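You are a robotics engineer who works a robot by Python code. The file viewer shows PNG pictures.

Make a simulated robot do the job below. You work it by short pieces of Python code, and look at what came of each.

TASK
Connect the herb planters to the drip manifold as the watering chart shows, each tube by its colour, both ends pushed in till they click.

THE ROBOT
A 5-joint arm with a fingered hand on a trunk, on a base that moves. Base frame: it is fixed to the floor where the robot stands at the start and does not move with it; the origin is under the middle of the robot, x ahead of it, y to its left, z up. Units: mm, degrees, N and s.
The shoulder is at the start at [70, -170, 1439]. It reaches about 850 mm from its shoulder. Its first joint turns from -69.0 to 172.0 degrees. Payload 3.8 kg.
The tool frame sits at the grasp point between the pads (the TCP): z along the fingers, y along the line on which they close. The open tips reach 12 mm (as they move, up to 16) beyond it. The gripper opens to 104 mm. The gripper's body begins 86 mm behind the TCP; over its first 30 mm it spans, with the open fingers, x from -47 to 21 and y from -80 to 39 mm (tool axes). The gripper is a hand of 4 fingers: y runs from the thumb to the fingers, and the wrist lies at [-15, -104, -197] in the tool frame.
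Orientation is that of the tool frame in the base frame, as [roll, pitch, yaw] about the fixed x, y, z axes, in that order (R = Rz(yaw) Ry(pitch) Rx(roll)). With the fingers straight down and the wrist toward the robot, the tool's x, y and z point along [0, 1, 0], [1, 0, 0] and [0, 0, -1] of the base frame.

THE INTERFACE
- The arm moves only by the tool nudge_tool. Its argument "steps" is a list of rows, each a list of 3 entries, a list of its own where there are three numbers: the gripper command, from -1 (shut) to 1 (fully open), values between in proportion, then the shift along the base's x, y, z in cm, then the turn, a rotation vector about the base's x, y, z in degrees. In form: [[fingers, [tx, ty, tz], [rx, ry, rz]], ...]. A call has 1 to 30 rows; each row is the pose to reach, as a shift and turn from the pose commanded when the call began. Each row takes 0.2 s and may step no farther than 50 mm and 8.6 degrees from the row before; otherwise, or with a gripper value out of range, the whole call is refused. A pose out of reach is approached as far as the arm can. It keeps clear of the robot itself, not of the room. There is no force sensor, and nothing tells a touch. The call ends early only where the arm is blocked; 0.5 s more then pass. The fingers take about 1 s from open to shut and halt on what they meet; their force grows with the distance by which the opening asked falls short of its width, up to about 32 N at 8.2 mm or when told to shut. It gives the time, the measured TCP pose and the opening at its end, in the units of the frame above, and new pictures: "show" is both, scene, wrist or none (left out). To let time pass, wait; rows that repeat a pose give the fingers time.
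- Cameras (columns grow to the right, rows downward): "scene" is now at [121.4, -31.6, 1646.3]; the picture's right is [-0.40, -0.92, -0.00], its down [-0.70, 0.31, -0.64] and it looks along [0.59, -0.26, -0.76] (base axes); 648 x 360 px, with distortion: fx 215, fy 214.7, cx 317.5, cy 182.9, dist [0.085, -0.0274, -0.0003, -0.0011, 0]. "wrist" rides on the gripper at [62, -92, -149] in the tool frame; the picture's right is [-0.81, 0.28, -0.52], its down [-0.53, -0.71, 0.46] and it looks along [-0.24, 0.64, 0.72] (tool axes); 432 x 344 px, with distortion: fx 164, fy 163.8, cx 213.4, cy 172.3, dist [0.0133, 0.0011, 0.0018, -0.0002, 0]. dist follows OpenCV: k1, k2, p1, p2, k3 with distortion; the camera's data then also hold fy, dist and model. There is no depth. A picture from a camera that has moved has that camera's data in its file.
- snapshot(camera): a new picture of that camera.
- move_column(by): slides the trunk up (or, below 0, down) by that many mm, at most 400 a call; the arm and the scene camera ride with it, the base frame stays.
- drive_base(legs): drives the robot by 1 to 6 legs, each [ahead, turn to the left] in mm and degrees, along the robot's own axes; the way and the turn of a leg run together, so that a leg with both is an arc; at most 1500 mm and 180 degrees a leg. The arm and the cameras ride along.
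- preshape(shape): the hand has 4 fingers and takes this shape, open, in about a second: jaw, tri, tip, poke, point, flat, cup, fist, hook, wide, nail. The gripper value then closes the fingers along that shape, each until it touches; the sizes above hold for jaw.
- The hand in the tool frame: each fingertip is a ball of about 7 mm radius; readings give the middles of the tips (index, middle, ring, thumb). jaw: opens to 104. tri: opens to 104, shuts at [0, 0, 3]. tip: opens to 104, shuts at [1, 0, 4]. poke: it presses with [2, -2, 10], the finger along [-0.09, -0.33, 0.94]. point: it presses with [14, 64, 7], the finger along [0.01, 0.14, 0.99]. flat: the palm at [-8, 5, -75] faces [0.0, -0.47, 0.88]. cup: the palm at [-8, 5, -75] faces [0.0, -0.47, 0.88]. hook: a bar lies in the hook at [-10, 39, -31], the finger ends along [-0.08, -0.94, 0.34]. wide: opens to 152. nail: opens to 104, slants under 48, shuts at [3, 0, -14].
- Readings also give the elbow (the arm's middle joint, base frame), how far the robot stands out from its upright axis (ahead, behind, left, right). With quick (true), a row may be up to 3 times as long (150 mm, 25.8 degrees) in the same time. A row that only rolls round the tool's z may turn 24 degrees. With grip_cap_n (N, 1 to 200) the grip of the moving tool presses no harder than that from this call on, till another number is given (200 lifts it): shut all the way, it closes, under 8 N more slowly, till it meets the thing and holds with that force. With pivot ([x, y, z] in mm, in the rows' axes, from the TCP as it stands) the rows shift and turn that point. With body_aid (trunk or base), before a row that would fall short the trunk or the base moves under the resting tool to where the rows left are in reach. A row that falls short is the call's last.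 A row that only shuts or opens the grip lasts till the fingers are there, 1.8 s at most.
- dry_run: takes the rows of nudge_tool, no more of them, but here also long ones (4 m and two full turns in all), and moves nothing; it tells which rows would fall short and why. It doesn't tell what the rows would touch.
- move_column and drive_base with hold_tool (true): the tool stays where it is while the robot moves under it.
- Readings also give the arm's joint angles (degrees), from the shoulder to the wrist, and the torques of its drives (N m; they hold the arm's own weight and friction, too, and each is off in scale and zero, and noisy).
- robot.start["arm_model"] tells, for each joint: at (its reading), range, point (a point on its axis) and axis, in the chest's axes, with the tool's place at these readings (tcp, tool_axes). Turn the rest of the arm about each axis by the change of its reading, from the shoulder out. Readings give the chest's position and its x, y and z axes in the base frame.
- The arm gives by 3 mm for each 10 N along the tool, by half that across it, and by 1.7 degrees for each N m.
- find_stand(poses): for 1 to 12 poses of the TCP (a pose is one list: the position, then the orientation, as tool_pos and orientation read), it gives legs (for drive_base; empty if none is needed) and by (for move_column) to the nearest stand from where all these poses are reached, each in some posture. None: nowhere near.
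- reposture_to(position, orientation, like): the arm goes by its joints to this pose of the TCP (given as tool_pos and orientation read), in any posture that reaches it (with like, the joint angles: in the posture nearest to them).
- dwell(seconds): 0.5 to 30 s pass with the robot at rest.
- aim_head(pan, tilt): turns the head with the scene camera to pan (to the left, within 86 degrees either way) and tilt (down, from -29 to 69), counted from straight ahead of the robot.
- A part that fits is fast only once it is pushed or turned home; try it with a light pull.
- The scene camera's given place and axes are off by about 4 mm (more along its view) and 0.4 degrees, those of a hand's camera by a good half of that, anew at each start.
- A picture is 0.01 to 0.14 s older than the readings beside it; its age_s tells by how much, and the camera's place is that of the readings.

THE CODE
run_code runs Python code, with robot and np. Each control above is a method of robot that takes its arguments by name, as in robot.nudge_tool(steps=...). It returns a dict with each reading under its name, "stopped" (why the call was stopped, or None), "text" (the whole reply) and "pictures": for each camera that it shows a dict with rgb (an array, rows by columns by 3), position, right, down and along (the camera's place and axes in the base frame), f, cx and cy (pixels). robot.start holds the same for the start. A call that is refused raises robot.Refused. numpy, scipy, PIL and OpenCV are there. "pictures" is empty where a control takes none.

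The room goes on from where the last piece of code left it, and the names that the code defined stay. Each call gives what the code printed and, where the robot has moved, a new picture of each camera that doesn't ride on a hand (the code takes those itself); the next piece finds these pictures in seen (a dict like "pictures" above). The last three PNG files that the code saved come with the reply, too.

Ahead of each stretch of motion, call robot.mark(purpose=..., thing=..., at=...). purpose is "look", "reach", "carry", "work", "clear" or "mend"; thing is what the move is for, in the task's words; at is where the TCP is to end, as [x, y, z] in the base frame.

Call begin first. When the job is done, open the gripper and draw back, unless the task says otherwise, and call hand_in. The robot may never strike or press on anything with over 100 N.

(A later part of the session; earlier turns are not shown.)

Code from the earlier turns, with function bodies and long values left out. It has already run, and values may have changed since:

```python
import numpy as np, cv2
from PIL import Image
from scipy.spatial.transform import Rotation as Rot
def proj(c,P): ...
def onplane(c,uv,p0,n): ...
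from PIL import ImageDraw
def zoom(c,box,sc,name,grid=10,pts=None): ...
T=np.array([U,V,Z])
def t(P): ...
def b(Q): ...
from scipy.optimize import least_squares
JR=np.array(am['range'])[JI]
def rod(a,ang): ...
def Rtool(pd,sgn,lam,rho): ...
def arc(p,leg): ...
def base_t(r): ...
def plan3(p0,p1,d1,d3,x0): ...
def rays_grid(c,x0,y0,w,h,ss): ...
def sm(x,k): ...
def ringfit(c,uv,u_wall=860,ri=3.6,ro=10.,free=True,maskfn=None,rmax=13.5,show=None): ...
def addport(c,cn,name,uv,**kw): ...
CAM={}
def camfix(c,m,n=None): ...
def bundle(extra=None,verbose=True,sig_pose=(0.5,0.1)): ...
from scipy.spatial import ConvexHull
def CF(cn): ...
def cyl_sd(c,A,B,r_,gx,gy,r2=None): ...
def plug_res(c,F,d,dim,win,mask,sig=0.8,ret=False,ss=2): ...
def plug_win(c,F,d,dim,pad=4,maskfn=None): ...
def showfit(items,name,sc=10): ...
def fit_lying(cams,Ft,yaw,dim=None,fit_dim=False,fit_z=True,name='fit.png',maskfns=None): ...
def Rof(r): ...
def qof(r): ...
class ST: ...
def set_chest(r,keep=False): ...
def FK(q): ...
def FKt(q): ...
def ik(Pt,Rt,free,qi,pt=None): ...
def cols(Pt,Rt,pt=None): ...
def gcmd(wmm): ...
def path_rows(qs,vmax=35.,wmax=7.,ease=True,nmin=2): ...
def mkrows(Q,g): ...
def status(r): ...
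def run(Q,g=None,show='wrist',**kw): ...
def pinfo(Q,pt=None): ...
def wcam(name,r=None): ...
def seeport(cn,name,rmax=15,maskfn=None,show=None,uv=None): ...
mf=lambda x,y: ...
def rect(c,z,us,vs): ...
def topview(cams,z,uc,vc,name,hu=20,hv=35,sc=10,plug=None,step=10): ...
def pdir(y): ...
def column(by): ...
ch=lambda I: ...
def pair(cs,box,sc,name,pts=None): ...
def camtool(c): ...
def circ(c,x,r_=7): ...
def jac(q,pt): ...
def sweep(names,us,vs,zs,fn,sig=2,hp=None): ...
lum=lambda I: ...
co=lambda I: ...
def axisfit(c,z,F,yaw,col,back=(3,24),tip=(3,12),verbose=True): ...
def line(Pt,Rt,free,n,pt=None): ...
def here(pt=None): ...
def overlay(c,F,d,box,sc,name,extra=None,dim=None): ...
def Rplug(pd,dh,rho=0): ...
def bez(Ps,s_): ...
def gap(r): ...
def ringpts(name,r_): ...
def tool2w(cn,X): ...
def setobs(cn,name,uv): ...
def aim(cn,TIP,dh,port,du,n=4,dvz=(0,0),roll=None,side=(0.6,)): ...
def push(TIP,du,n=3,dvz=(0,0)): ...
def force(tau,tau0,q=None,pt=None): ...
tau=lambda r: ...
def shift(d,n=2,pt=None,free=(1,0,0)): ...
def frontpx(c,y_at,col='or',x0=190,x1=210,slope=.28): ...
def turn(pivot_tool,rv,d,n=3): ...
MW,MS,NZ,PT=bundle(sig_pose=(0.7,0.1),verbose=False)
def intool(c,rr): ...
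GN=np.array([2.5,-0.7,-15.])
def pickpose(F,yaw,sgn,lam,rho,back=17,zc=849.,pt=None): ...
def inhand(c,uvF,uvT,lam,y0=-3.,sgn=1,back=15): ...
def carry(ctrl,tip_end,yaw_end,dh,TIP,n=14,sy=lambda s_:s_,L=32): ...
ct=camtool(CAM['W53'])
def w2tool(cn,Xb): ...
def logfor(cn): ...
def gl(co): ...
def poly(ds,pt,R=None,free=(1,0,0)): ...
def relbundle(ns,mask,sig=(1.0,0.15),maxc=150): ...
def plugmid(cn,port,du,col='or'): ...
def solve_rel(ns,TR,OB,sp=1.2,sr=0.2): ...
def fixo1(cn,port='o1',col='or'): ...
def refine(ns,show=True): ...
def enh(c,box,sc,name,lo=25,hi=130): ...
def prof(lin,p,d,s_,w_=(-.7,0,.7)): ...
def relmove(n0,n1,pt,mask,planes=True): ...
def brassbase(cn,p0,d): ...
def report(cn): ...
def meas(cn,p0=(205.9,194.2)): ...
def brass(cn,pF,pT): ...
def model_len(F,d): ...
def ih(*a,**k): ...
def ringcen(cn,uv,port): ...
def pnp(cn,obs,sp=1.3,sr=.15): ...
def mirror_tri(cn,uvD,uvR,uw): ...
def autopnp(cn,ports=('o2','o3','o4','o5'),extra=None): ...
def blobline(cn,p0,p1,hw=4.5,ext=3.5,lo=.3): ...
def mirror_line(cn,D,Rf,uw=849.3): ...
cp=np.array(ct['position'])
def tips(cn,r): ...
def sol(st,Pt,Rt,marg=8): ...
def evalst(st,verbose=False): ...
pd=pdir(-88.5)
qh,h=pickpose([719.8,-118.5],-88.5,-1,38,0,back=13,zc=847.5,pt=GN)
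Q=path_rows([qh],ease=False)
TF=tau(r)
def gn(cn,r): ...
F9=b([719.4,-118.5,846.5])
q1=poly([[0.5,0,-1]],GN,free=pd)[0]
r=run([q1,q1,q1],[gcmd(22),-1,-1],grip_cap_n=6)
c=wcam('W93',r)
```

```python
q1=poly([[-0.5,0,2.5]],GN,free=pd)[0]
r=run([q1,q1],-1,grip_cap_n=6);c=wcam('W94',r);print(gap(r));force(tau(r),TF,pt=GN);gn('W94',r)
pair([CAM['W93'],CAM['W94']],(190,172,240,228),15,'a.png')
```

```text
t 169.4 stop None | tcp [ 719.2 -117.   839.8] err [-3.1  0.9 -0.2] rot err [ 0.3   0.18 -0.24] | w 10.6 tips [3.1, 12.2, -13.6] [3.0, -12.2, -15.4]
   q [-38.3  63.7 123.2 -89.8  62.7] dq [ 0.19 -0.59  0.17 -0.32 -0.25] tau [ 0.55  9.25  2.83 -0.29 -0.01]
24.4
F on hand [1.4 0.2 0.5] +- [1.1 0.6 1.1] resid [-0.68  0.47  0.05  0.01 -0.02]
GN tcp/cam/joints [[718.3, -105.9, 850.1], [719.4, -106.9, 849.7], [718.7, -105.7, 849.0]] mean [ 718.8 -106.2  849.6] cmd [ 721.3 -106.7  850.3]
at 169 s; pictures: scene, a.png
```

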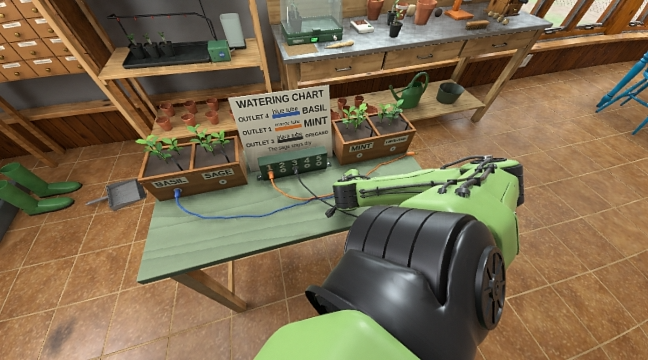

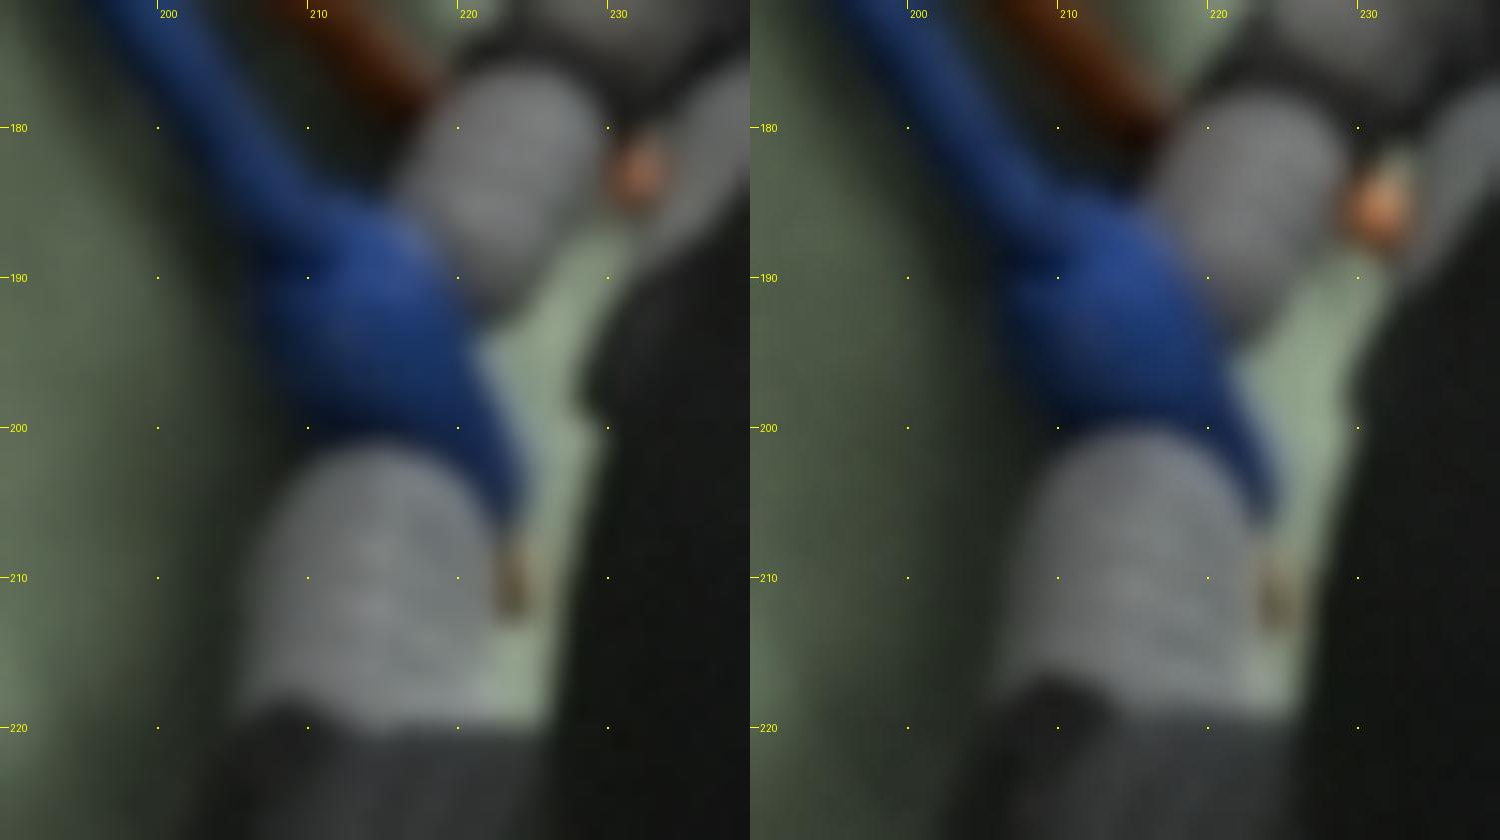

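```python
def plugsil(c,F,d):
    """silhouette polygons (body with tapered rear, brass)"""
    an=np.linspace(0,6.283,48);e1=np.cross(d,[0.1,1,0.2]);e1/=np.linalg.norm(e1);e2=np.cross(d,e1);ring=np.outer(np.cos(an),e1)+np.outer(np.sin(an),e2);out=[]
    for prof_ in([(0,6.5),(-22,6.5),(-25,5.7),(-28,4.2)],[(0,2.8),(13,2.8),(15.8,1.8)]):
        pp=proj(c,np.vstack([F+s_*d+r_*ring for s_,r_ in prof_]));out.append(pp[ConvexHull(pp).vertices])
    return out
def ov2(c,F,d,box,sc,name,extra=None,gain=1.):
    c2=dict(c);c2['rgb']=(c['rgb']*gain).clip(0,255).astype('uint8');zoom(c2,box,sc,name);im=Image.open(name);dr=ImageDraw.Draw(im);f=lambda p:((p[0]-box[0]+.5)*sc,(p[1]-box[1]+.5)*sc)
    for pg in plugsil(c,F,d): dr.line([f(p) for p in list(pg)+[pg[0]]],fill=(255,0,255))
    tb=proj(c,np.array([F-28*d,F-45*d]));dr.line([f(p) for p in tb],fill=(255,255,0))
    for pl in(extra or []): dr.line([f(p_) for p_ in proj(c,pl)],fill=(0,255,255))
    im.save(name)
ims=[]
for cn,(uF,vF,yw) in[('W92',(719.8,-118.5,-89.5)),('W94',(720.3,-119.5,-88.5))]:
    F9=w2tool(cn,b([uF,vF,846.5]));d9=w2tool(cn,b(np.array([uF,vF,846.5])+pdir(yw)))-F9;print(cn,F9.round(1),d9.round(3),'pinch',(F9-13*d9).round(1))
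    ov2(camtool(CAM[cn]),F9,d9,(195,175,238,225),18,'a.png',gain=1.5);ims.append(np.array(Image.open('a.png')))
Image.fromarray(np.hstack(ims)).save('a.png')
for u_ in(795,810,825,840):
    print(u_,[(rho,[int(x[0]) for x in cols(np.array([u_,44,881.]),Rtool(pdir(0),-1,38,rho),GN)]) for rho in(20,10,0,-10,-20,-30,-40)])
```

```text
W92 [-6.3  0.4 -5.4] [-0.791 -0.014  0.612] pinch [  4.    0.6 -13.4]
W94 [-5.5 -0.1 -4.8] [-0.791  0.005  0.611] pinch [  4.8  -0.2 -12.7]
795 [(20, [1255]), (10, [1259]), (0, [1272]), (-10, [1286]), (-20, [1295]), (-30, [1299]), (-40, [1300])]
810 [(20, [1251]), (10, [1251]), (0, [1261]), (-10, [1273]), (-20, [1281]), (-30, [1285]), (-40, [1287])]
825 [(20, [1247]), (10, [1243]), (0, [1250]), (-10, [1259]), (-20, [1267]), (-30, [1271]), (-40, [1273])]
840 [(20, [1242]), (10, [1235]), (0, [1238]), (-10, [1245]), (-20, [1251]), (-30, [1255]), (-40, [1257])]
at 169 s; pictures: a.png
```

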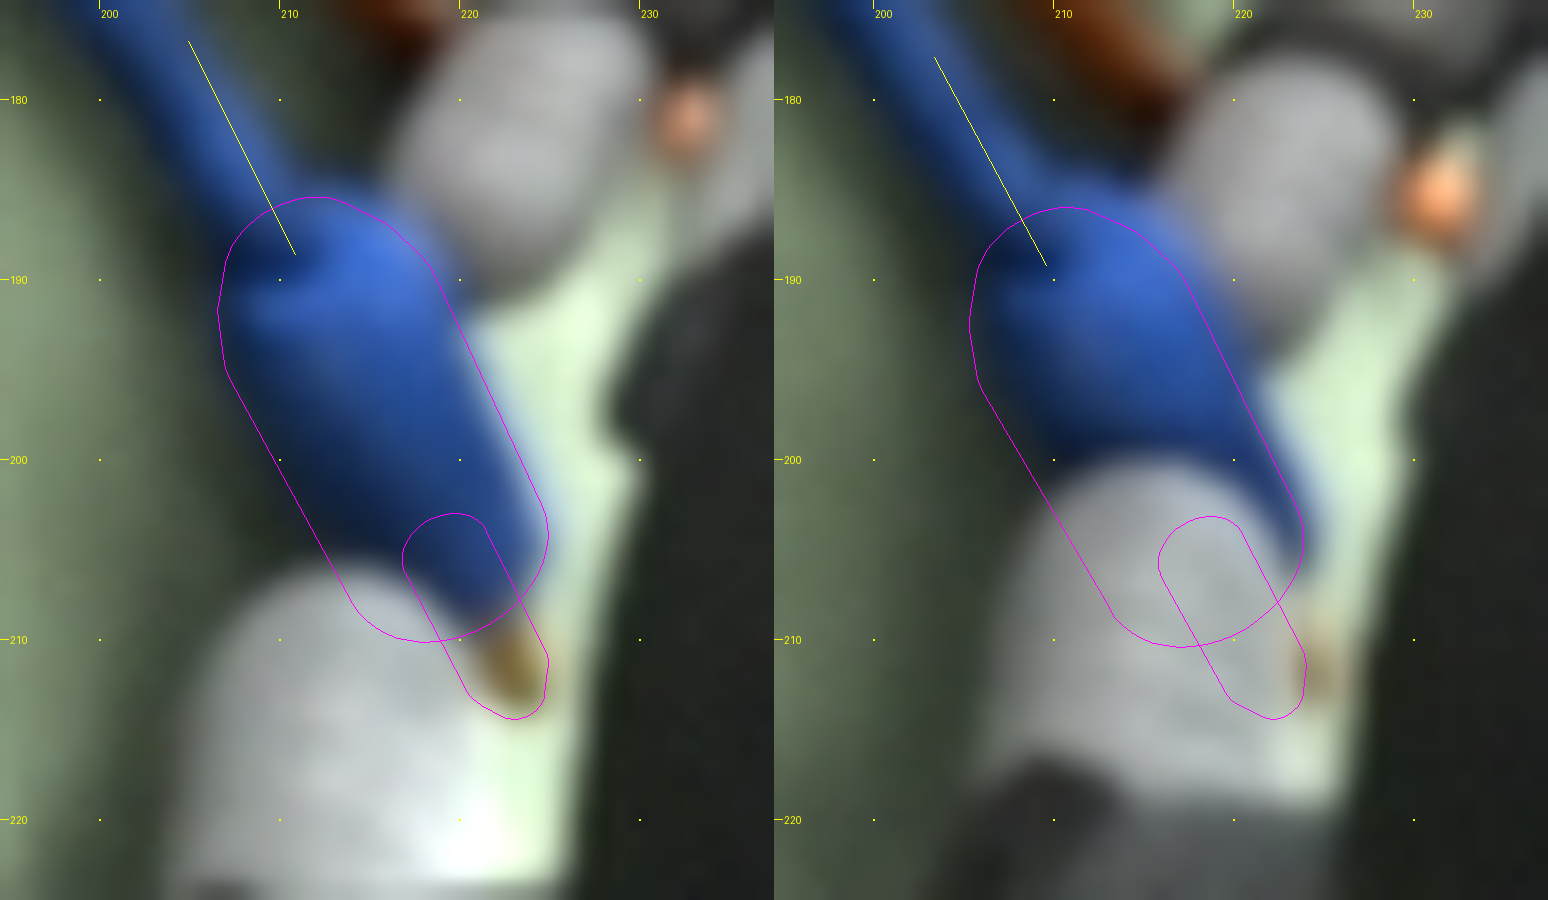

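```python
zoom(CAM['W91'],(205,125,285,205),12,'b.png')
def ik5(Pt,Rt,qi,pt,w=(.25,1,1)):
    w=np.array(w,float)
    def f(q):
        P,R=FKt(q);return np.r_[(P+R@pt-Pt)*30,np.degrees(Rot.from_matrix(R@Rt.T).as_rotvec())*w]
    so=least_squares(f,np.clip(qi,JR[:,0]+1.1,JR[:,1]-1.1),bounds=(JR[:,0]+1,JR[:,1]-1),xtol=1e-10);P,R=FKt(so.x)
    assert np.linalg.norm(P+R@pt-Pt)<.1;return so.x,np.degrees(Rot.from_matrix(R@Rt.T).as_rotvec())
C0=ST.C.copy();ST.C=np.array([C0[0],C0[1],1268.])
for u_ in(800,810,820,830,840):
    for w in[(1,1,1),(.2,1,1)]:
        q,rv=ik5(np.array([u_,44,881.]),Rtool(pdir(0),-1,38,-12),np.array([-35,75,97,9,21.]),GN,w);print(u_,w,q.round(1),rv.round(1))
ST.C=C0
for x_ in(3,6):
    print(x_,[onplane(ct,p_,[x_,0,0],np.array([1.,0,0])).round(0).tolist() for p_ in[(222,185.5),(228,172.5),(233,165),(240,153),(248,143)]])
```

```text
800 (1, 1, 1) [-39.5  78.8  98.2  13.7  24.1] [-0.7  4.6  4.8]
800 (0.2, 1, 1) [-41.8  83.  107.7  -7.1  21.6] [-12.6   0.4  -0. ]
810 (1, 1, 1) [-37.5  76.3  98.7  10.   22. ] [-0.8  2.1  1.8]
810 (0.2, 1, 1) [-38.7  78.4 102.8   1.3  20.7] [-6.2  0.3  0.2]
820 (1, 1, 1) [-35.1  73.1  98.1   8.5  19.4] [ 0.2 -0.5 -0.4]
820 (0.2, 1, 1) [-34.7  72.5  97.1  10.5  19.7] [ 1.6 -0.2 -0.1]
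830 (1, 1, 1) [-32.6  69.9  96.9   7.9  16.9] [ 1.5 -2.8 -2.4]
830 (0.2, 1, 1) [-30.8  67.2  92.   17.4  19. ] [ 8.4 -1.1 -1.3]
840 (1, 1, 1) [-30.2  67.1  95.6   7.7  14.6] [ 2.7 -4.9 -4.1]
840 (0.2, 1, 1) [-27.2  63.   87.6  22.5  18.8] [13.8 -2.  -2.7]
3 [[3.0, 16.0, -17.0], [3.0, 33.0, -22.0], [3.0, 41.0, -29.0], [3.0, 55.0, -38.0], [3.0, 62.0, -50.0]]
6 [[6.0, 11.0, -24.0], [6.0, 27.0, -29.0], [6.0, 34.0, -35.0], [6.0, 47.0, -44.0], [6.0, 55.0, -55.0]]
at 169 s; pictures: b.png
```

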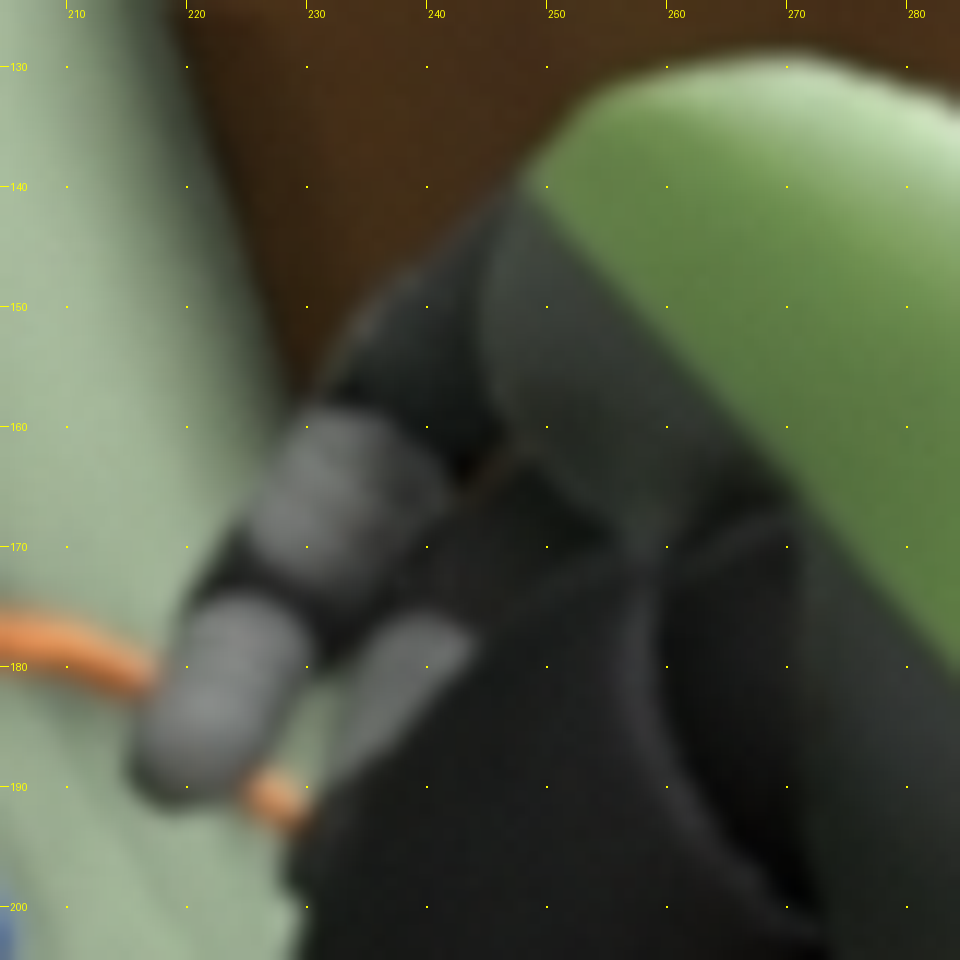

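```python
robot.mark(purpose='carry',thing='blue tube, right plug to outlet 4',at=b([818,44,870]).round().tolist())
r=column(12);wcam('W95');print(gap(r))
r=run([ST.q],-1,grip_cap_n=14);wcam('W96',r);print(gap(r))
ims=[]
for cn in['W94','W95','W96']:
    ov2(camtool(CAM[cn]),F9+[-.5,0,-.5],d9,(197,177,235,223),16,'a.png',gain=1.4);ims.append(np.array(Image.open('a.png')))
Image.fromarray(np.hstack(ims)).save('a.png')
```

```text
t 170.2 stop None | tcp [ 719.7 -116.9  850.5] err [-2.6  0.9 -1.5] rot err [ 0.2   0.17 -0.24] | w 10.0 tips [3.4, 11.7, -12.9] [2.3, -13.5, -15.7]
   q [-38.3  63.9 123.6 -90.3  62.8] dq [ 0.19 -0.39  0.57 -0.82 -0.15] tau [ 2.   10.09  3.19 -0.43  0.  ]
   chest [244.7, 48.2, 1261.0] [ 245.2   48.2 1263.8]
25.2
t 170.9 stop None | tcp [ 720. -117.  851.] err [-2.3  0.9 -1. ] rot err [-0.    0.09 -0.18] | w 9.2 tips [2.7, 10.3, -13.7] [3.3, -12.5, -14.8]
   q [-38.4  64.  123.6 -90.3  62.9] dq [ 0.09 -0.29  0.57 -0.82 -0.05] tau [ 1.06 10.36  3.04 -0.28  0.05]
22.8
at 171 s; pictures: scene, a.png
```

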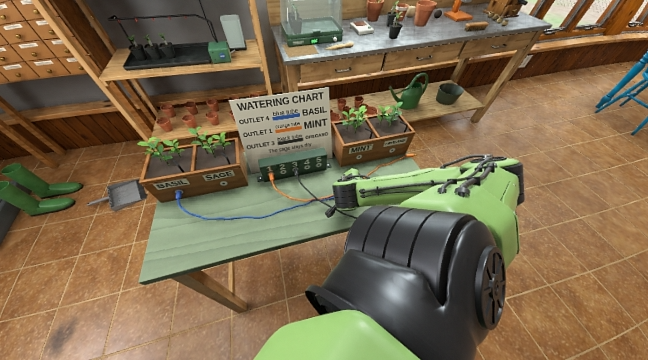

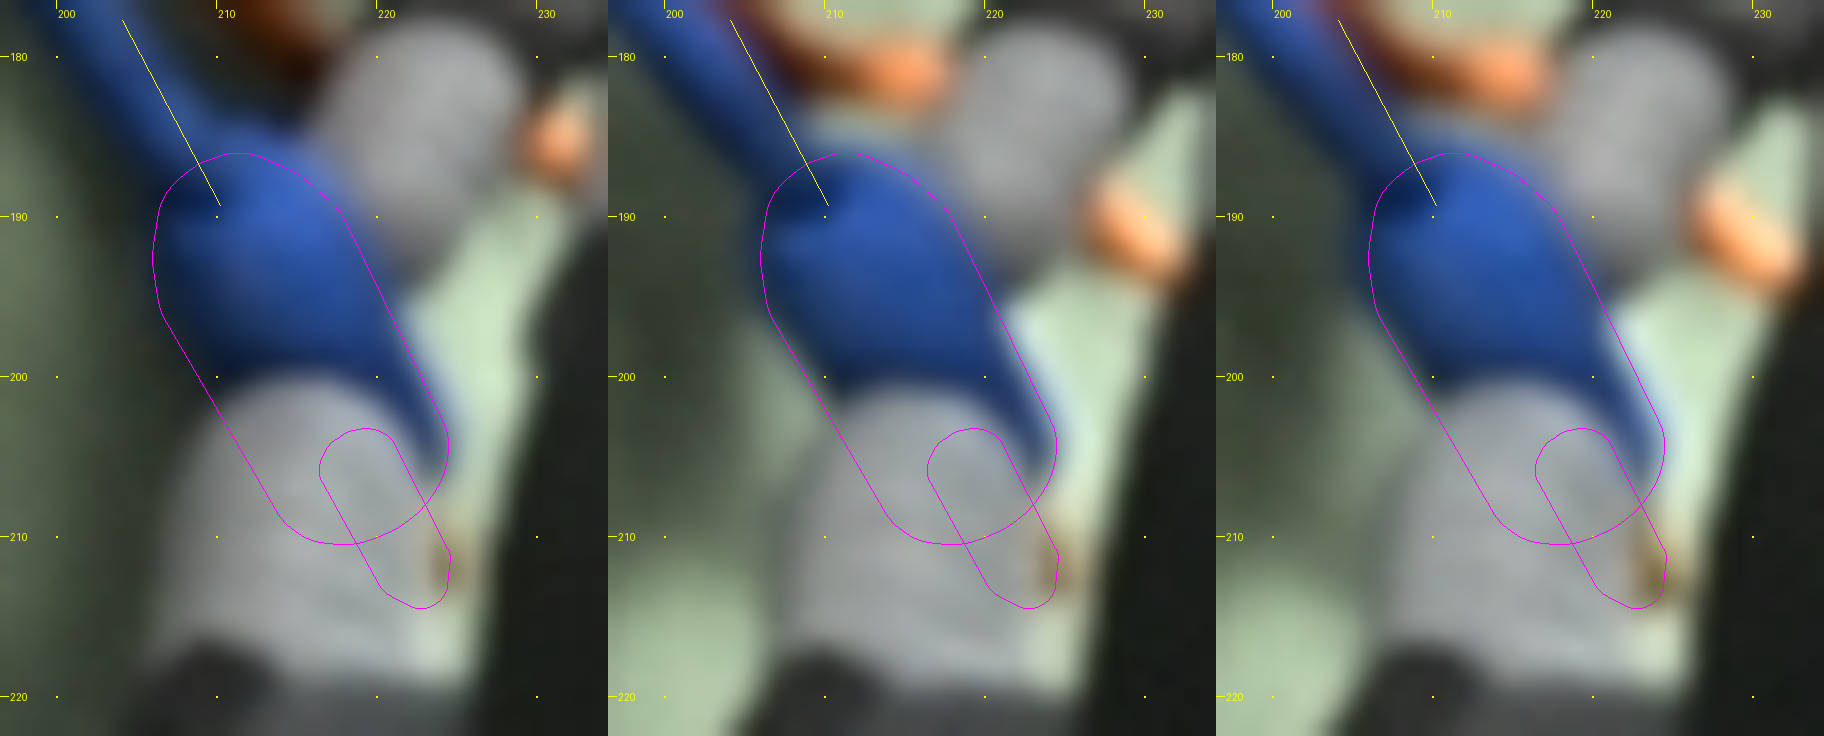

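```python
def fitB(cn,uvR,uvT,y0,back0,sb=1.0,sy=0.7):
    """plug in the hand from the pixel of its rear centre and of its tip; the pinch lies near y0, back0 behind the face"""
    c=camtool(CAM[cn])
    def pose(x):
        la,yw=np.radians(x[3]),np.radians(x[4]);return x[:3],np.array([-np.cos(la)*np.cos(yw),np.sin(yw),np.sin(la)*np.cos(yw)])
    def f(x):
        F,d=pose(x);bk=(F-np.array([3,0,-14.]))@d;P_=F-bk*d
        return np.r_[(proj(c,F-28*d)[0]-uvR)/.4,(proj(c,F+15.8*d)[0]-uvT)/.4,(P_[1]-y0)/sy,(bk-back0)/sb]
    so=least_squares(f,[-6,0,-5,38,0]);F,d=pose(so.x);bk=(F-np.array([3,0,-14.]))@d
    print(cn,'F',F.round(1),'lam,yaw',so.x[3:].round(1),'tip',(F+15.8*d).round(1),'pinch',(F-bk*d).round(1),'back',round(bk,1),'res',so.fun.round(1));return F,d
fitB('W92',(210.8,188.6),(222.8,212.6),0.6,12.6)
fitB('W94',(210.3,188.3),(223.5,212.3),-0.2,12.4)
F,dh=fitB('W96',(209.8,188.7),(223.2,213.2),-0.7,12.4);TIP=F+15.8*dh
def iks(Pt,Rt,qi,pt,ax,wr=.25):
    """position exact; turn about the axis ax (table axes) is cheap"""
    ax=np.array(ax,float)/np.linalg.norm(ax)
    def f(q):
        P,R=FKt(q);rv=np.degrees(Rot.from_matrix(R@Rt.T).as_rotvec());return np.r_[(P+R@pt-Pt)*30,rv-(1-wr)*ax*(rv@ax)]
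    so=least_squares(f,np.clip(qi,JR[:,0]+1.1,JR[:,1]-1.1),bounds=(JR[:,0]+1,JR[:,1]-1),xtol=1e-10);P,R=FKt(so.x)
    assert np.linalg.norm(P+R@pt-Pt)<.1;return so.x
def carry2(ctrl,tip_end,yaw_end,rho_end,dh,TIP,n=14,sy=lambda s_:s_,L=29,wr=.3):
    pt=TIP-dh*L;Xs,R=here(pt);d0=R@dh;y0=np.degrees(np.arctan2(d0[1],d0[0]));R0_=Rplug(pdir(y0),dh);E=Rot.from_matrix(R0_.T@R).as_rotvec()
    q=ST.q;out=[];X1=np.array(tip_end)-ST.off-pdir(yaw_end)*L
    for s_ in np.arange(1,n+1)/n:
        y=y0+(yaw_end-y0)*sy(s_);Rt=Rplug(pdir(y),dh,rho_end*s_)@Rot.from_rotvec(E*(1-s_)).as_matrix()
        q=iks(bez([Xs]+list(ctrl)+[X1],s_),Rt,q,pt,pdir(y),wr if s_<.8 else wr*.4);out.append(q)
    return out
def plugrows(Q,TIP,dh):
    for q in Q:
        P,R=FKt(q);d=R@dh;print((P+R@TIP).round(0),'yaw',round(np.degrees(np.arctan2(d[1],d[0])),1),'pitch',round(np.degrees(np.arcsin(d[2])),1),'rho',round(-np.degrees(np.arcsin(R[2,1]))),'cam',(P+R@cp).round(0),'q',q.round(0))
Qc=carry2([[722,-103,895],[760,-10,900]],PT['o4']+[-16,0,0],0,-6,dh,TIP,n=14,sy=lambda s_:np.clip((s_-0.05)/0.9,0,1))
Q=path_rows(Qc,vmax=28,wmax=7);print(len(Q));plugrows(Q,TIP,dh)
print(robot.dry_run(steps=mkrows(Q,-1))['text'])
```

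```text
W92 F [-5.9  0.7 -5.1] lam,yaw [38.6  0. ] tip [-18.2   0.7   4.7] pinch [  3.9   0.7 -12.9] back 12.5 res [ 0.   0.1 -0.   0.   0.1 -0.1]
W94 F [-5.7  0.4 -6.2] lam,yaw [37.   0.5] tip [-18.3   0.6   3.3] pinch [  3.6   0.3 -13.2] back 11.6 res [ 0.   0.4 -0.   0.2  0.8 -0.8]
W96 F [-5.6 -0.4 -5.9] lam,yaw [36.5 -0.5] tip [-18.3  -0.5   3.5] pinch [  3.8  -0.3 -12.9] back 11.8 res [ 0.   0.3 -0.   0.2  0.6 -0.6]
17
[ 724. -133.  867.] yaw -86.9 pitch 1.4 rho -1 cam [621.  19. 937.] q [-41.  68. 125. -88.  66.]
[ 728. -130.  872.] yaw -82.2 pitch 1.1 rho -1 cam [612.  12. 942.] q [-47.  75. 126. -84.  73.]
[ 733. -127.  879.] yaw -77.0 pitch 2.6 rho -1 cam [605.   6. 945.] q [-56.  86. 127. -82.  82.]
[ 737. -116.  882.] yaw -71.7 pitch 3.9 rho 1 cam [599.   7. 948.] q [-59.  91. 128. -80.  83.]
[ 744. -107.  887.] yaw -66.1 pitch 6.2 rho 4 cam [597.   7. 951.] q [-56.  91. 128. -79.  74.]
[751. -95. 891.] yaw -60.1 pitch 7.7 rho 7 cam [596.   6. 955.] q [-55.  90. 128. -77.  67.]
[759. -83. 894.] yaw -53.9 pitch 8.7 rho 9 cam [596.   4. 959.] q [-53.  90. 129. -74.  60.]
[767. -69. 896.] yaw -47.5 pitch 9.1 rho 11 cam [597.   2. 962.] q [-52.  90. 128. -71.  55.]
[776. -55. 897.] yaw -41.0 pitch 9.3 rho 13 cam [600.  -0. 965.] q [-51.  91. 128. -67.  50.]
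[784. -40. 897.] yaw -34.5 pitch 9.1 rho 15 cam [605.  -3. 968.] q [-51.  92. 127. -62.  45.]
[793. -25. 896.] yaw -27.9 pitch 8.6 rho 16 cam [613.  -7. 970.] q [-51.  94. 126. -56.  42.]
[802. -10. 894.] yaw -21.5 pitch 7.8 rho 17 cam [622. -11. 972.] q [-50.  95. 124. -50.  38.]
[811.   4. 893.] yaw -15.1 pitch 6.9 rho 18 cam [633. -15. 975.] q [-51.  99. 122. -44.  37.]
[817.  17. 890.] yaw -8.9 pitch 5.2 rho 19 cam [646. -20. 977.] q [-52. 102. 119. -37.  35.]
[826.  30. 887.] yaw -2.9 pitch 3.2 rho 19 cam [663. -26. 979.] q [-51. 103. 116. -29.  33.]
[833.  39. 884.] yaw -0.1 pitch 0.4 rho 21 cam [678. -22. 986.] q [-55. 110. 113. -24.  38.]
[835.  43. 881.] yaw -0.0 pitch -0.7 rho 22 cam [681. -16. 988.] q [-57. 114. 112. -24.  42.]
every row is in reach
fingertips at the last pose, as now bent (base frame): [[771.0, -242.0, 877.0], [757.0, -233.0, 922.0], [767.0, -233.0, 937.0], [762.0, -262.0, 888.0]]
at 171 s; pictures: scene
```

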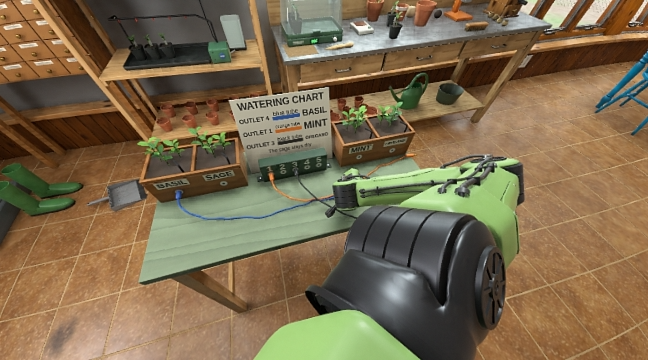

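```python
C0=ST.C.copy();ST.C=C0+[0,0,1]
qe=iks(PT['o4']+[-9,0,0]-ST.off,Rplug(pdir(0),dh,-4),np.array([-38,78,102,2,21.]),TIP,[1,0,0],.1);plugrows([qe],TIP,dh)
for du in(0,10,14): plugrows([iks(PT['o4']+[du,0,0]-ST.off,Rplug(pdir(0),dh,-8),qe,TIP,[1,0,0],.15)],TIP,dh)
ST.C=C0+[0,0,28];print()
qpre=iks(PT['o4']+[-28,-12,20]-ST.off,Rplug(pdir(-6),dh,-4),qe,TIP,[1,0,0],.3)
qmid=iks(np.array([775,-55,893.]),Rplug(pdir(-46),dh,-2),(ST.q+qe)/2,TIP,pdir(-46),.3)
Q=path_rows([qmid,qpre,qe],vmax=28,wmax=7);print(len(Q));plugrows(Q,TIP,dh)
ST.C=C0
```

```text
[842.  43. 882.] yaw -0.0 pitch -0.0 rho -3 cam [687. -55. 952.] q [-40.  83. 103.  -0.  24.]
[851.  43. 882.] yaw -0.2 pitch 0.2 rho -12 cam [695. -64. 935.] q [-36.  76.  97.  11.  23.]
[861.  43. 882.] yaw -1.6 pitch 1.0 rho -22 cam [702. -68. 914.] q [-31.  68.  90.  20.  21.]
[865.  43. 882.] yaw -2.4 pitch 1.2 rho -25 cam [705. -67. 907.] q [-29.  66.  88.  23.  21.]

16
[ 727. -133.  890.] yaw -86.7 pitch 1.9 rho 0 cam [625.  18. 960.] q [-39.  66. 123. -88.  63.]
[ 738. -129.  893.] yaw -81.7 pitch 2.6 rho 1 cam [623.  14. 962.] q [-41.  69. 123. -84.  62.]
[ 750. -121.  897.] yaw -75.1 pitch 3.3 rho 2 cam [621.   9. 965.] q [-43.  72. 123. -79.  61.]
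[ 760. -110.  898.] yaw -68.5 pitch 3.7 rho 3 cam [618.   6. 968.] q [-45.  76. 123. -75.  59.]
[767. -97. 898.] yaw -61.8 pitch 3.5 rho 5 cam [615.   3. 971.] q [-46.  79. 123. -70.  57.]
[772. -81. 897.] yaw -55.3 pitch 2.7 rho 6 cam [612.   1. 974.] q [-48.  81. 123. -65.  55.]
[775. -62. 894.] yaw -48.8 pitch 1.0 rho 7 cam [609.   1. 978.] q [-48.  83. 123. -59.  53.]
[776. -42. 891.] yaw -42.4 pitch -0.9 rho 7 cam [607.   1. 980.] q [-48.  84. 123. -54.  50.]
[780. -25. 890.] yaw -35.7 pitch -1.7 rho 8 cam [608.  -3. 982.] q [-48.  84. 122. -48.  46.]
[788. -11. 891.] yaw -29.0 pitch -1.4 rho 8 cam [614.  -9. 982.] q [-47.  85. 121. -42.  41.]
[797.   0. 893.] yaw -22.4 pitch -0.6 rho 8 cam [623. -17. 982.] q [-47.  85. 119. -37.  36.]
[807.  12. 896.] yaw -15.7 pitch 0.4 rho 8 cam [635. -25. 982.] q [-46.  86. 117. -30.  31.]
[819.  24. 900.] yaw -9.2 pitch 1.2 rho 7 cam [650. -33. 982.] q [-45.  86. 114. -23.  27.]
[828.  38. 904.] yaw -3.7 pitch 0.7 rho 3 cam [667. -41. 983.] q [-43.  86. 110. -13.  25.]
[838.  42. 907.] yaw -1.0 pitch 0.2 rho -1 cam [681. -50. 980.] q [-41.  84. 106.  -4.  24.]
[842.  43. 909.] yaw -0.0 pitch -0.0 rho -3 cam [687. -55. 979.] q [-40.  83. 103.  -0.  24.]
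at 171 s; pictures: none, as the robot has not moved
```

```python
ST.C=C0+[0,0,-3]
qe=iks(PT['o4']+[-9,0,0]-ST.off,Rplug(pdir(0),dh,-2),qe,TIP,[1,0,0],.1);plugrows([qe],TIP,dh);ST.C=C0
r=column(28)
qpre=iks(PT['o4']+[-28,-12,22]-ST.off,Rplug(pdir(-6),dh,-4),qe,TIP,[1,0,0],.3)
qmid=iks(np.array([775,-55,895.]),Rplug(pdir(-46),dh,-2),(ST.q+qe)/2,TIP,pdir(-46),.3)
Q=path_rows([qmid,qpre,qe],vmax=28,wmax=7)
r=run(Q,-1,grip_cap_n=14);c=wcam('W97',r);print(gap(r))
Image.fromarray(c['rgb']).resize((1296,1032),Image.LANCZOS).save('b.png')
ov2(camtool(c),F,dh,(192,172,240,228),16,'a.png',gain=1.4)
```

```text
[842.  43. 882.] yaw -0.0 pitch -0.0 rho 2 cam [687. -49. 959.] q [-42.  88. 106.  -5.  26.]
t 171.9 stop None | tcp [ 719.6 -116.1  878.1] err [-2.7  1.8 -1.9] rot err [ 0.19  0.25 -0.2 ] | w 9.2 tips [2.7, 10.3, -13.7] [3.3, -12.5, -14.8]
   q [-38.2  63.7 123.4 -90.1  62.6] dq [ 0.29 -0.59  0.37 -0.62 -0.35] tau [ 1.36 10.46  3.18 -0.31  0.06]
   chest [244.9, 47.8, 1290.4] [ 245.2   48.2 1291.8]
t 175.7 stop None | tcp [824.   42.3 903.8] err [-1.  -0.5 -0.8] rot err [-0.29 -0.03 -0.15] | w 8.4 tips [2.7, 10.3, -13.7] [2.1, -11.7, -14.6]
   q [-42.6  87.9 106.4  -5.8  26. ] dq [-0.15 -0.07  0.52 -0.76 -0.17] tau [ 5.66 10.95  1.33  0.06  0.07]
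22.0
at 176 s; pictures: scene, b.png, a.png
```

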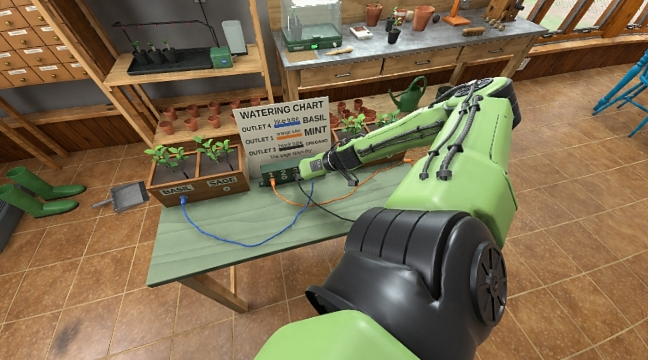

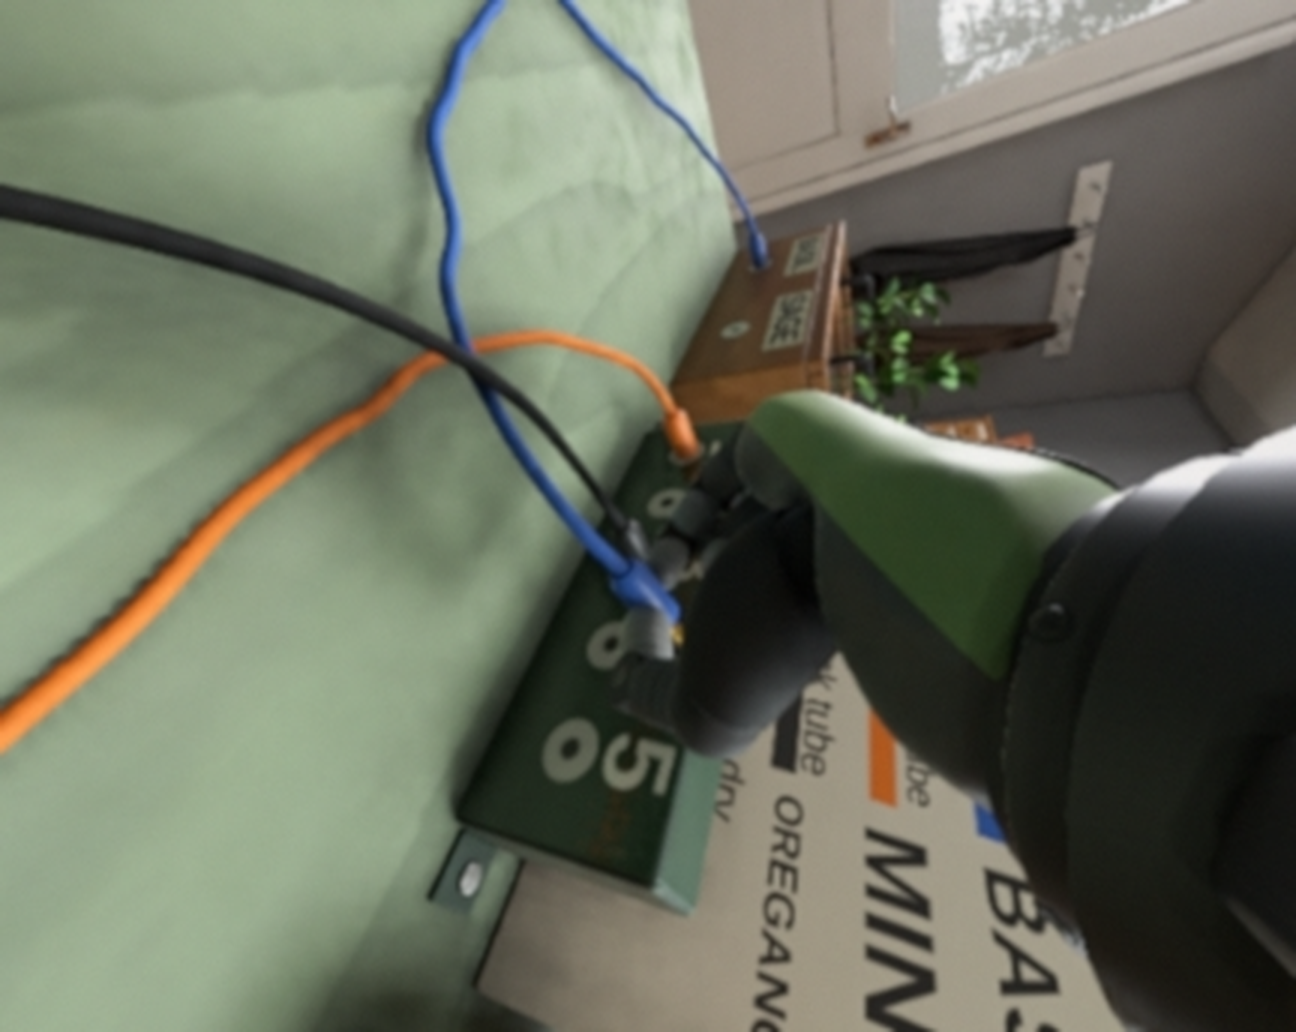

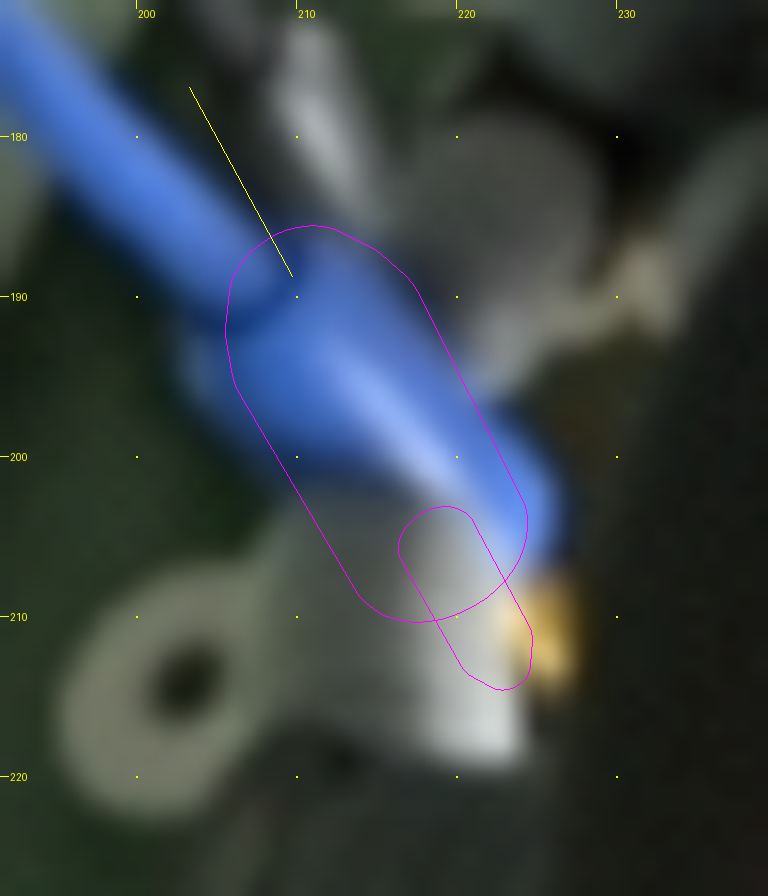

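```python
import inspect
zoom(CAM['W97'],(170,150,270,260),8,'z.png')
```

```text
at 176 s; pictures: z.png
```

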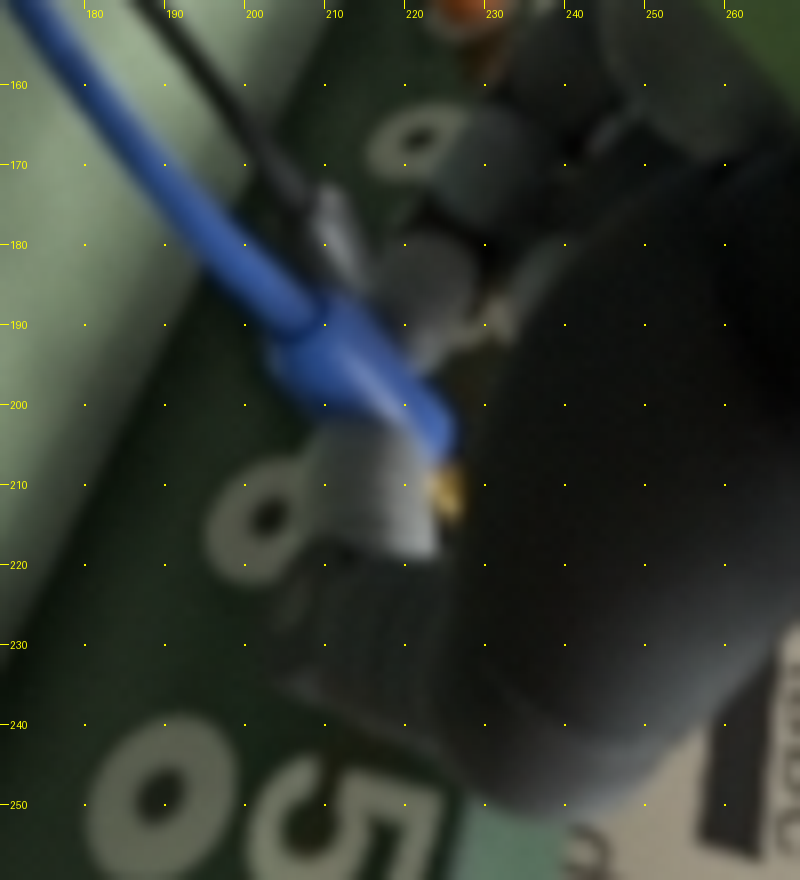

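```python
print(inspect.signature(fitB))
F,dh=fitB('W97',np.array([207.3,189.5]),np.array([227,212.5]),-0.5,12)
ov2(camtool(CAM['W97']),F,dh,(185,170,245,230),13,'z.png',gain=1.5)
s=robot.snapshot(camera='scene')['pictures']['scene'];CAM['S97']=s
print(proj(CF('S97'),b(PT['o4'])))
Image.fromarray(s['rgb']).resize((1296,720)).save('s.png')
```

```text
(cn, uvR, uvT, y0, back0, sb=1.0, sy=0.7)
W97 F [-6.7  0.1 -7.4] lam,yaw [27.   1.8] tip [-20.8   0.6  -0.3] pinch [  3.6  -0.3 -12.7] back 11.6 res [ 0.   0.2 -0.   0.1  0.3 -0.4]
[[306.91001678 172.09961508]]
at 176 s; pictures: z.png, s.png
```

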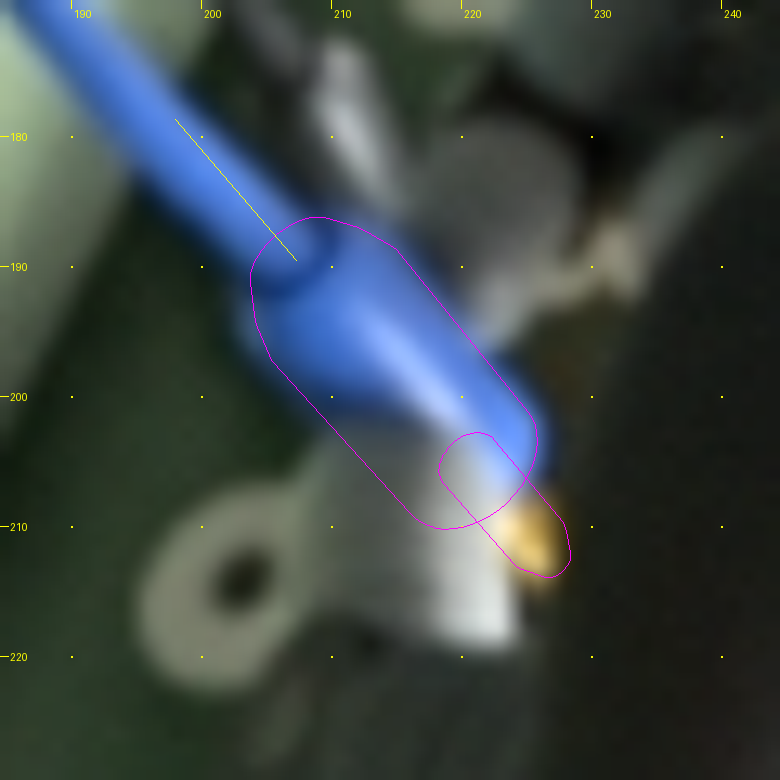

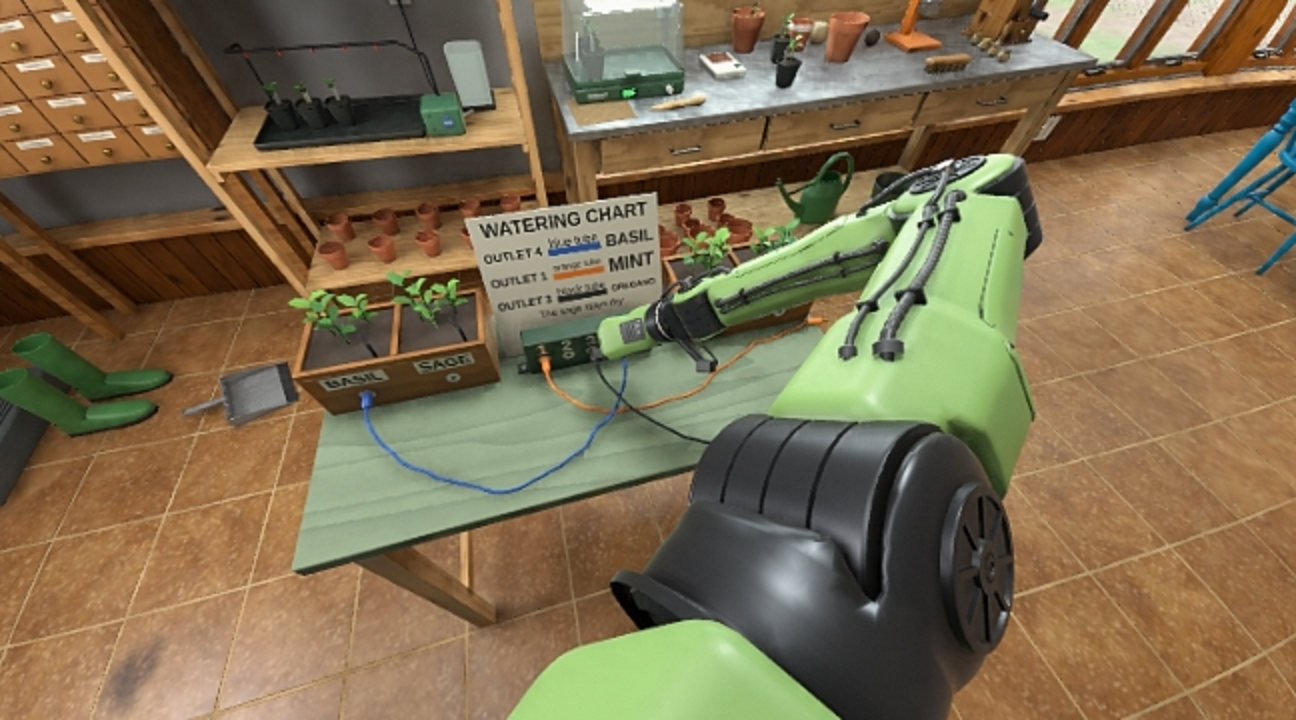

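```python
F,dh=fitB('W97',np.array([206.8,189.7]),np.array([226.6,212.8]),-0.5,12)
TIP=F+15.8*dh
NZ.pop('W97',None)
print('before',t(CF('W97')['position']).round(1))
obs={}
for k,uv in {'o4':(203,214.3),'o5':(189.5,249.3),'o2':(222,167)}.items():
    print(k,proj(CF('W97'),b(PT[k]))[0].round(1),uv)
    try: print(ringcen('W97',np.array(uv,float),k))
    except Exception as e: print(e)
```

```text
W97 F [-6.6 -0.1 -6.8] lam,yaw [26.7  1.5] tip [-20.7   0.3   0.3] pinch [  3.9  -0.4 -12.1] back 11.8 res [ 0.   0.1 -0.   0.1  0.2 -0.2]
before [685.2 -47.9 989.2]
o4 [203.2 214.2] (203, 214.3)
(array([203.03735799, 214.11568854]), np.float64(7.987985985728452))
o5 [189.4 249. ] (189.5, 249.3)
(array([189.60333276, 249.25094093]), np.float64(4.275173060218566))
o2 [222.  166.9] (222, 167)
(array([221.8492201 , 167.03599115]), np.float64(4.975118770925818))
at 176 s; pictures: none, as the robot has not moved
```

```python
pnp('W97',{'o4':(203.04,214.12),'o5':(189.6,249.25),'o2':(221.85,167.04)})
tips('W97',ST.r)
Xw,Rw=tool2w('W97',TIP);print('dir',(T@Rw@dh).round(3))
P,R=FKt(ST.q);print(R.round(3));print('cmd dir',(R@dh).round(3))
# curled fingers in tool frame
FT=np.array(ST.r['fingertips']);print(FT)
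C0=ST.C.copy()
def plan_entry(Cz,pitch,us,vz=(43.9,879.4),err=np.array([-1,-.5,-.8]),wr=.2):
    ST.C=np.array([C0[0],C0[1],Cz]);q=ST.q;out=[]
    pd=np.array([np.cos(np.radians(pitch)),0,np.sin(np.radians(pitch))])
    R1=Rplug([1,0,0],dh,0);R1=rod(np.array([0,-1.,0]),np.radians(pitch))@R1
    for u in us:
        q=iks(np.array([849+u,vz[0],vz[1]])-err,R1,q,TIP,pd,wr);P,R=FKt(q);d=R@dh
        print(u,'yaw',round(np.degrees(np.arctan2(d[1],d[0])),1),'pitch',round(np.degrees(np.arcsin(d[2])),1),'rho',round(-np.degrees(np.arcsin(R[2,1])),1),'cam',(P+R@cp).round(0),'mid/ring',(P+R@FT[1]).round(0),(P+R@FT[2]).round(0),'q',q.round(0));out.append(q)
    ST.C=C0.copy();return out
for Cz in (1262,1256,1250):
    print(Cz);plan_entry(Cz,2,[-8,-4,0,4,8,12])
```

```text
W97 [-0.05 -0.13 -0.12  0.01  0.03  0.04] res px [ 0.15  0.17 -0.16 -0.11  0.04 -0.07] [685.  -47.9 989.3]
tip: cam [840.1  43.8 914.7] tcp [840.8  43.1 915.9] joints [839.7  44.1 915.8] cmd [841.8  43.7 916.7]
dir [0.986 0.036 0.165]
[[-0.804 -0.008  0.595]
 [-0.023  1.    -0.017]
 [-0.595 -0.027 -0.804]]
cmd dir [0.985 0.038 0.169]
[[  2.7  10.3 -13.7]
 [ -9.2  -2.6 -58. ]
 [-24.6  -3.1 -66.7]
 [  2.1 -11.7 -14.6]]
1262
-8 yaw -2.2 pitch 4.0 rho -15.1 cam [689. -61. 940.] mid/ring [802.  32. 922.] [811.  27. 937.] q [-37.  77.  97.  13.  30.]
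-4 yaw -3.4 pitch 4.6 rho -18.3 cam [691. -62. 932.] mid/ring [805.  30. 921.] [814.  24. 936.] q [-35.  74.  95.  15.  29.]
0 yaw -4.5 pitch 5.1 rho -21.0 cam [693. -62. 925.] mid/ring [808.  29. 920.] [817.  22. 934.] q [-33.  72.  94.  17.  28.]
4 yaw -5.5 pitch 5.4 rho -23.4 cam [695. -61. 920.] mid/ring [812.  28. 919.] [820.  21. 933.] q [-32.  69.  92.  19.  28.]
8 yaw -6.6 pitch 5.7 rho -25.6 cam [697. -60. 914.] mid/ring [815.  27. 918.] [823.  19. 932.] q [-30.  67.  90.  21.  27.]
12 yaw -7.5 pitch 5.8 rho -27.8 cam [699. -59. 909.] mid/ring [819.  26. 917.] [826.  18. 930.] q [-28.  65.  89.  22.  27.]
1256
-8 yaw -0.3 pitch 2.6 rho -5.9 cam [694. -54. 961.] mid/ring [803.  38. 925.] [813.  36. 940.] q [-42.  88. 101.   5.  35.]
-4 yaw -1.5 pitch 3.6 rho -12.1 cam [695. -59. 947.] mid/ring [806.  34. 923.] [815.  30. 938.] q [-38.  81.  98.  10.  32.]
0 yaw -2.8 pitch 4.4 rho -16.1 cam [696. -61. 937.] mid/ring [809.  31. 922.] [818.  26. 936.] q [-36.  77.  96.  13.  31.]
4 yaw -3.9 pitch 4.9 rho -19.3 cam [698. -61. 929.] mid/ring [813.  30. 920.] [821.  24. 935.] q [-34.  74.  94.  16.  30.]
8 yaw -5.1 pitch 5.3 rho -22.1 cam [700. -61. 922.] mid/ring [816.  29. 919.] [824.  22. 934.] q [-32.  71.  92.  18.  29.]
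12 yaw -6.1 pitch 5.6 rho -24.6 cam [702. -61. 916.] mid/ring [819.  28. 918.] [827.  20. 932.] q [-30.  69.  91.  20.  29.]
1250
-8 yaw -2.2 pitch 5.5 rho 7.7 cam [686. -25. 974.] mid/ring [801.  50. 923.] [810.  51. 939.] q [-48. 100. 109. -14.  41.]
-4 yaw -1.6 pitch 4.2 rho 5.1 cam [693. -32. 974.] mid/ring [806.  48. 924.] [815.  48. 940.] q [-47.  99. 107.  -8.  41.]
0 yaw 0.2 pitch 1.7 rho 3.9 cam [703. -39. 978.] mid/ring [812.  46. 926.] [821.  46. 941.] q [-47. 100. 104.  -2.  42.]
4 yaw 0.2 pitch 1.5 rho 8.3 cam [708. -30. 985.] mid/ring [816.  49. 926.] [826.  51. 941.] q [-50. 106. 104.  -5.  46.]
8 yaw 0.1 pitch 1.5 rho 10.7 cam [711. -26. 988.] mid/ring [820.  51. 926.] [830.  53. 941.] q [-51. 109. 104.  -6.  48.]
12 yaw 0.1 pitch 1.5 rho 12.3 cam [715. -22. 990.] mid/ring [824.  52. 925.] [834.  55. 940.] q [-53. 111. 103.  -7.  50.]
at 176 s; pictures: none, as the robot has not moved
```

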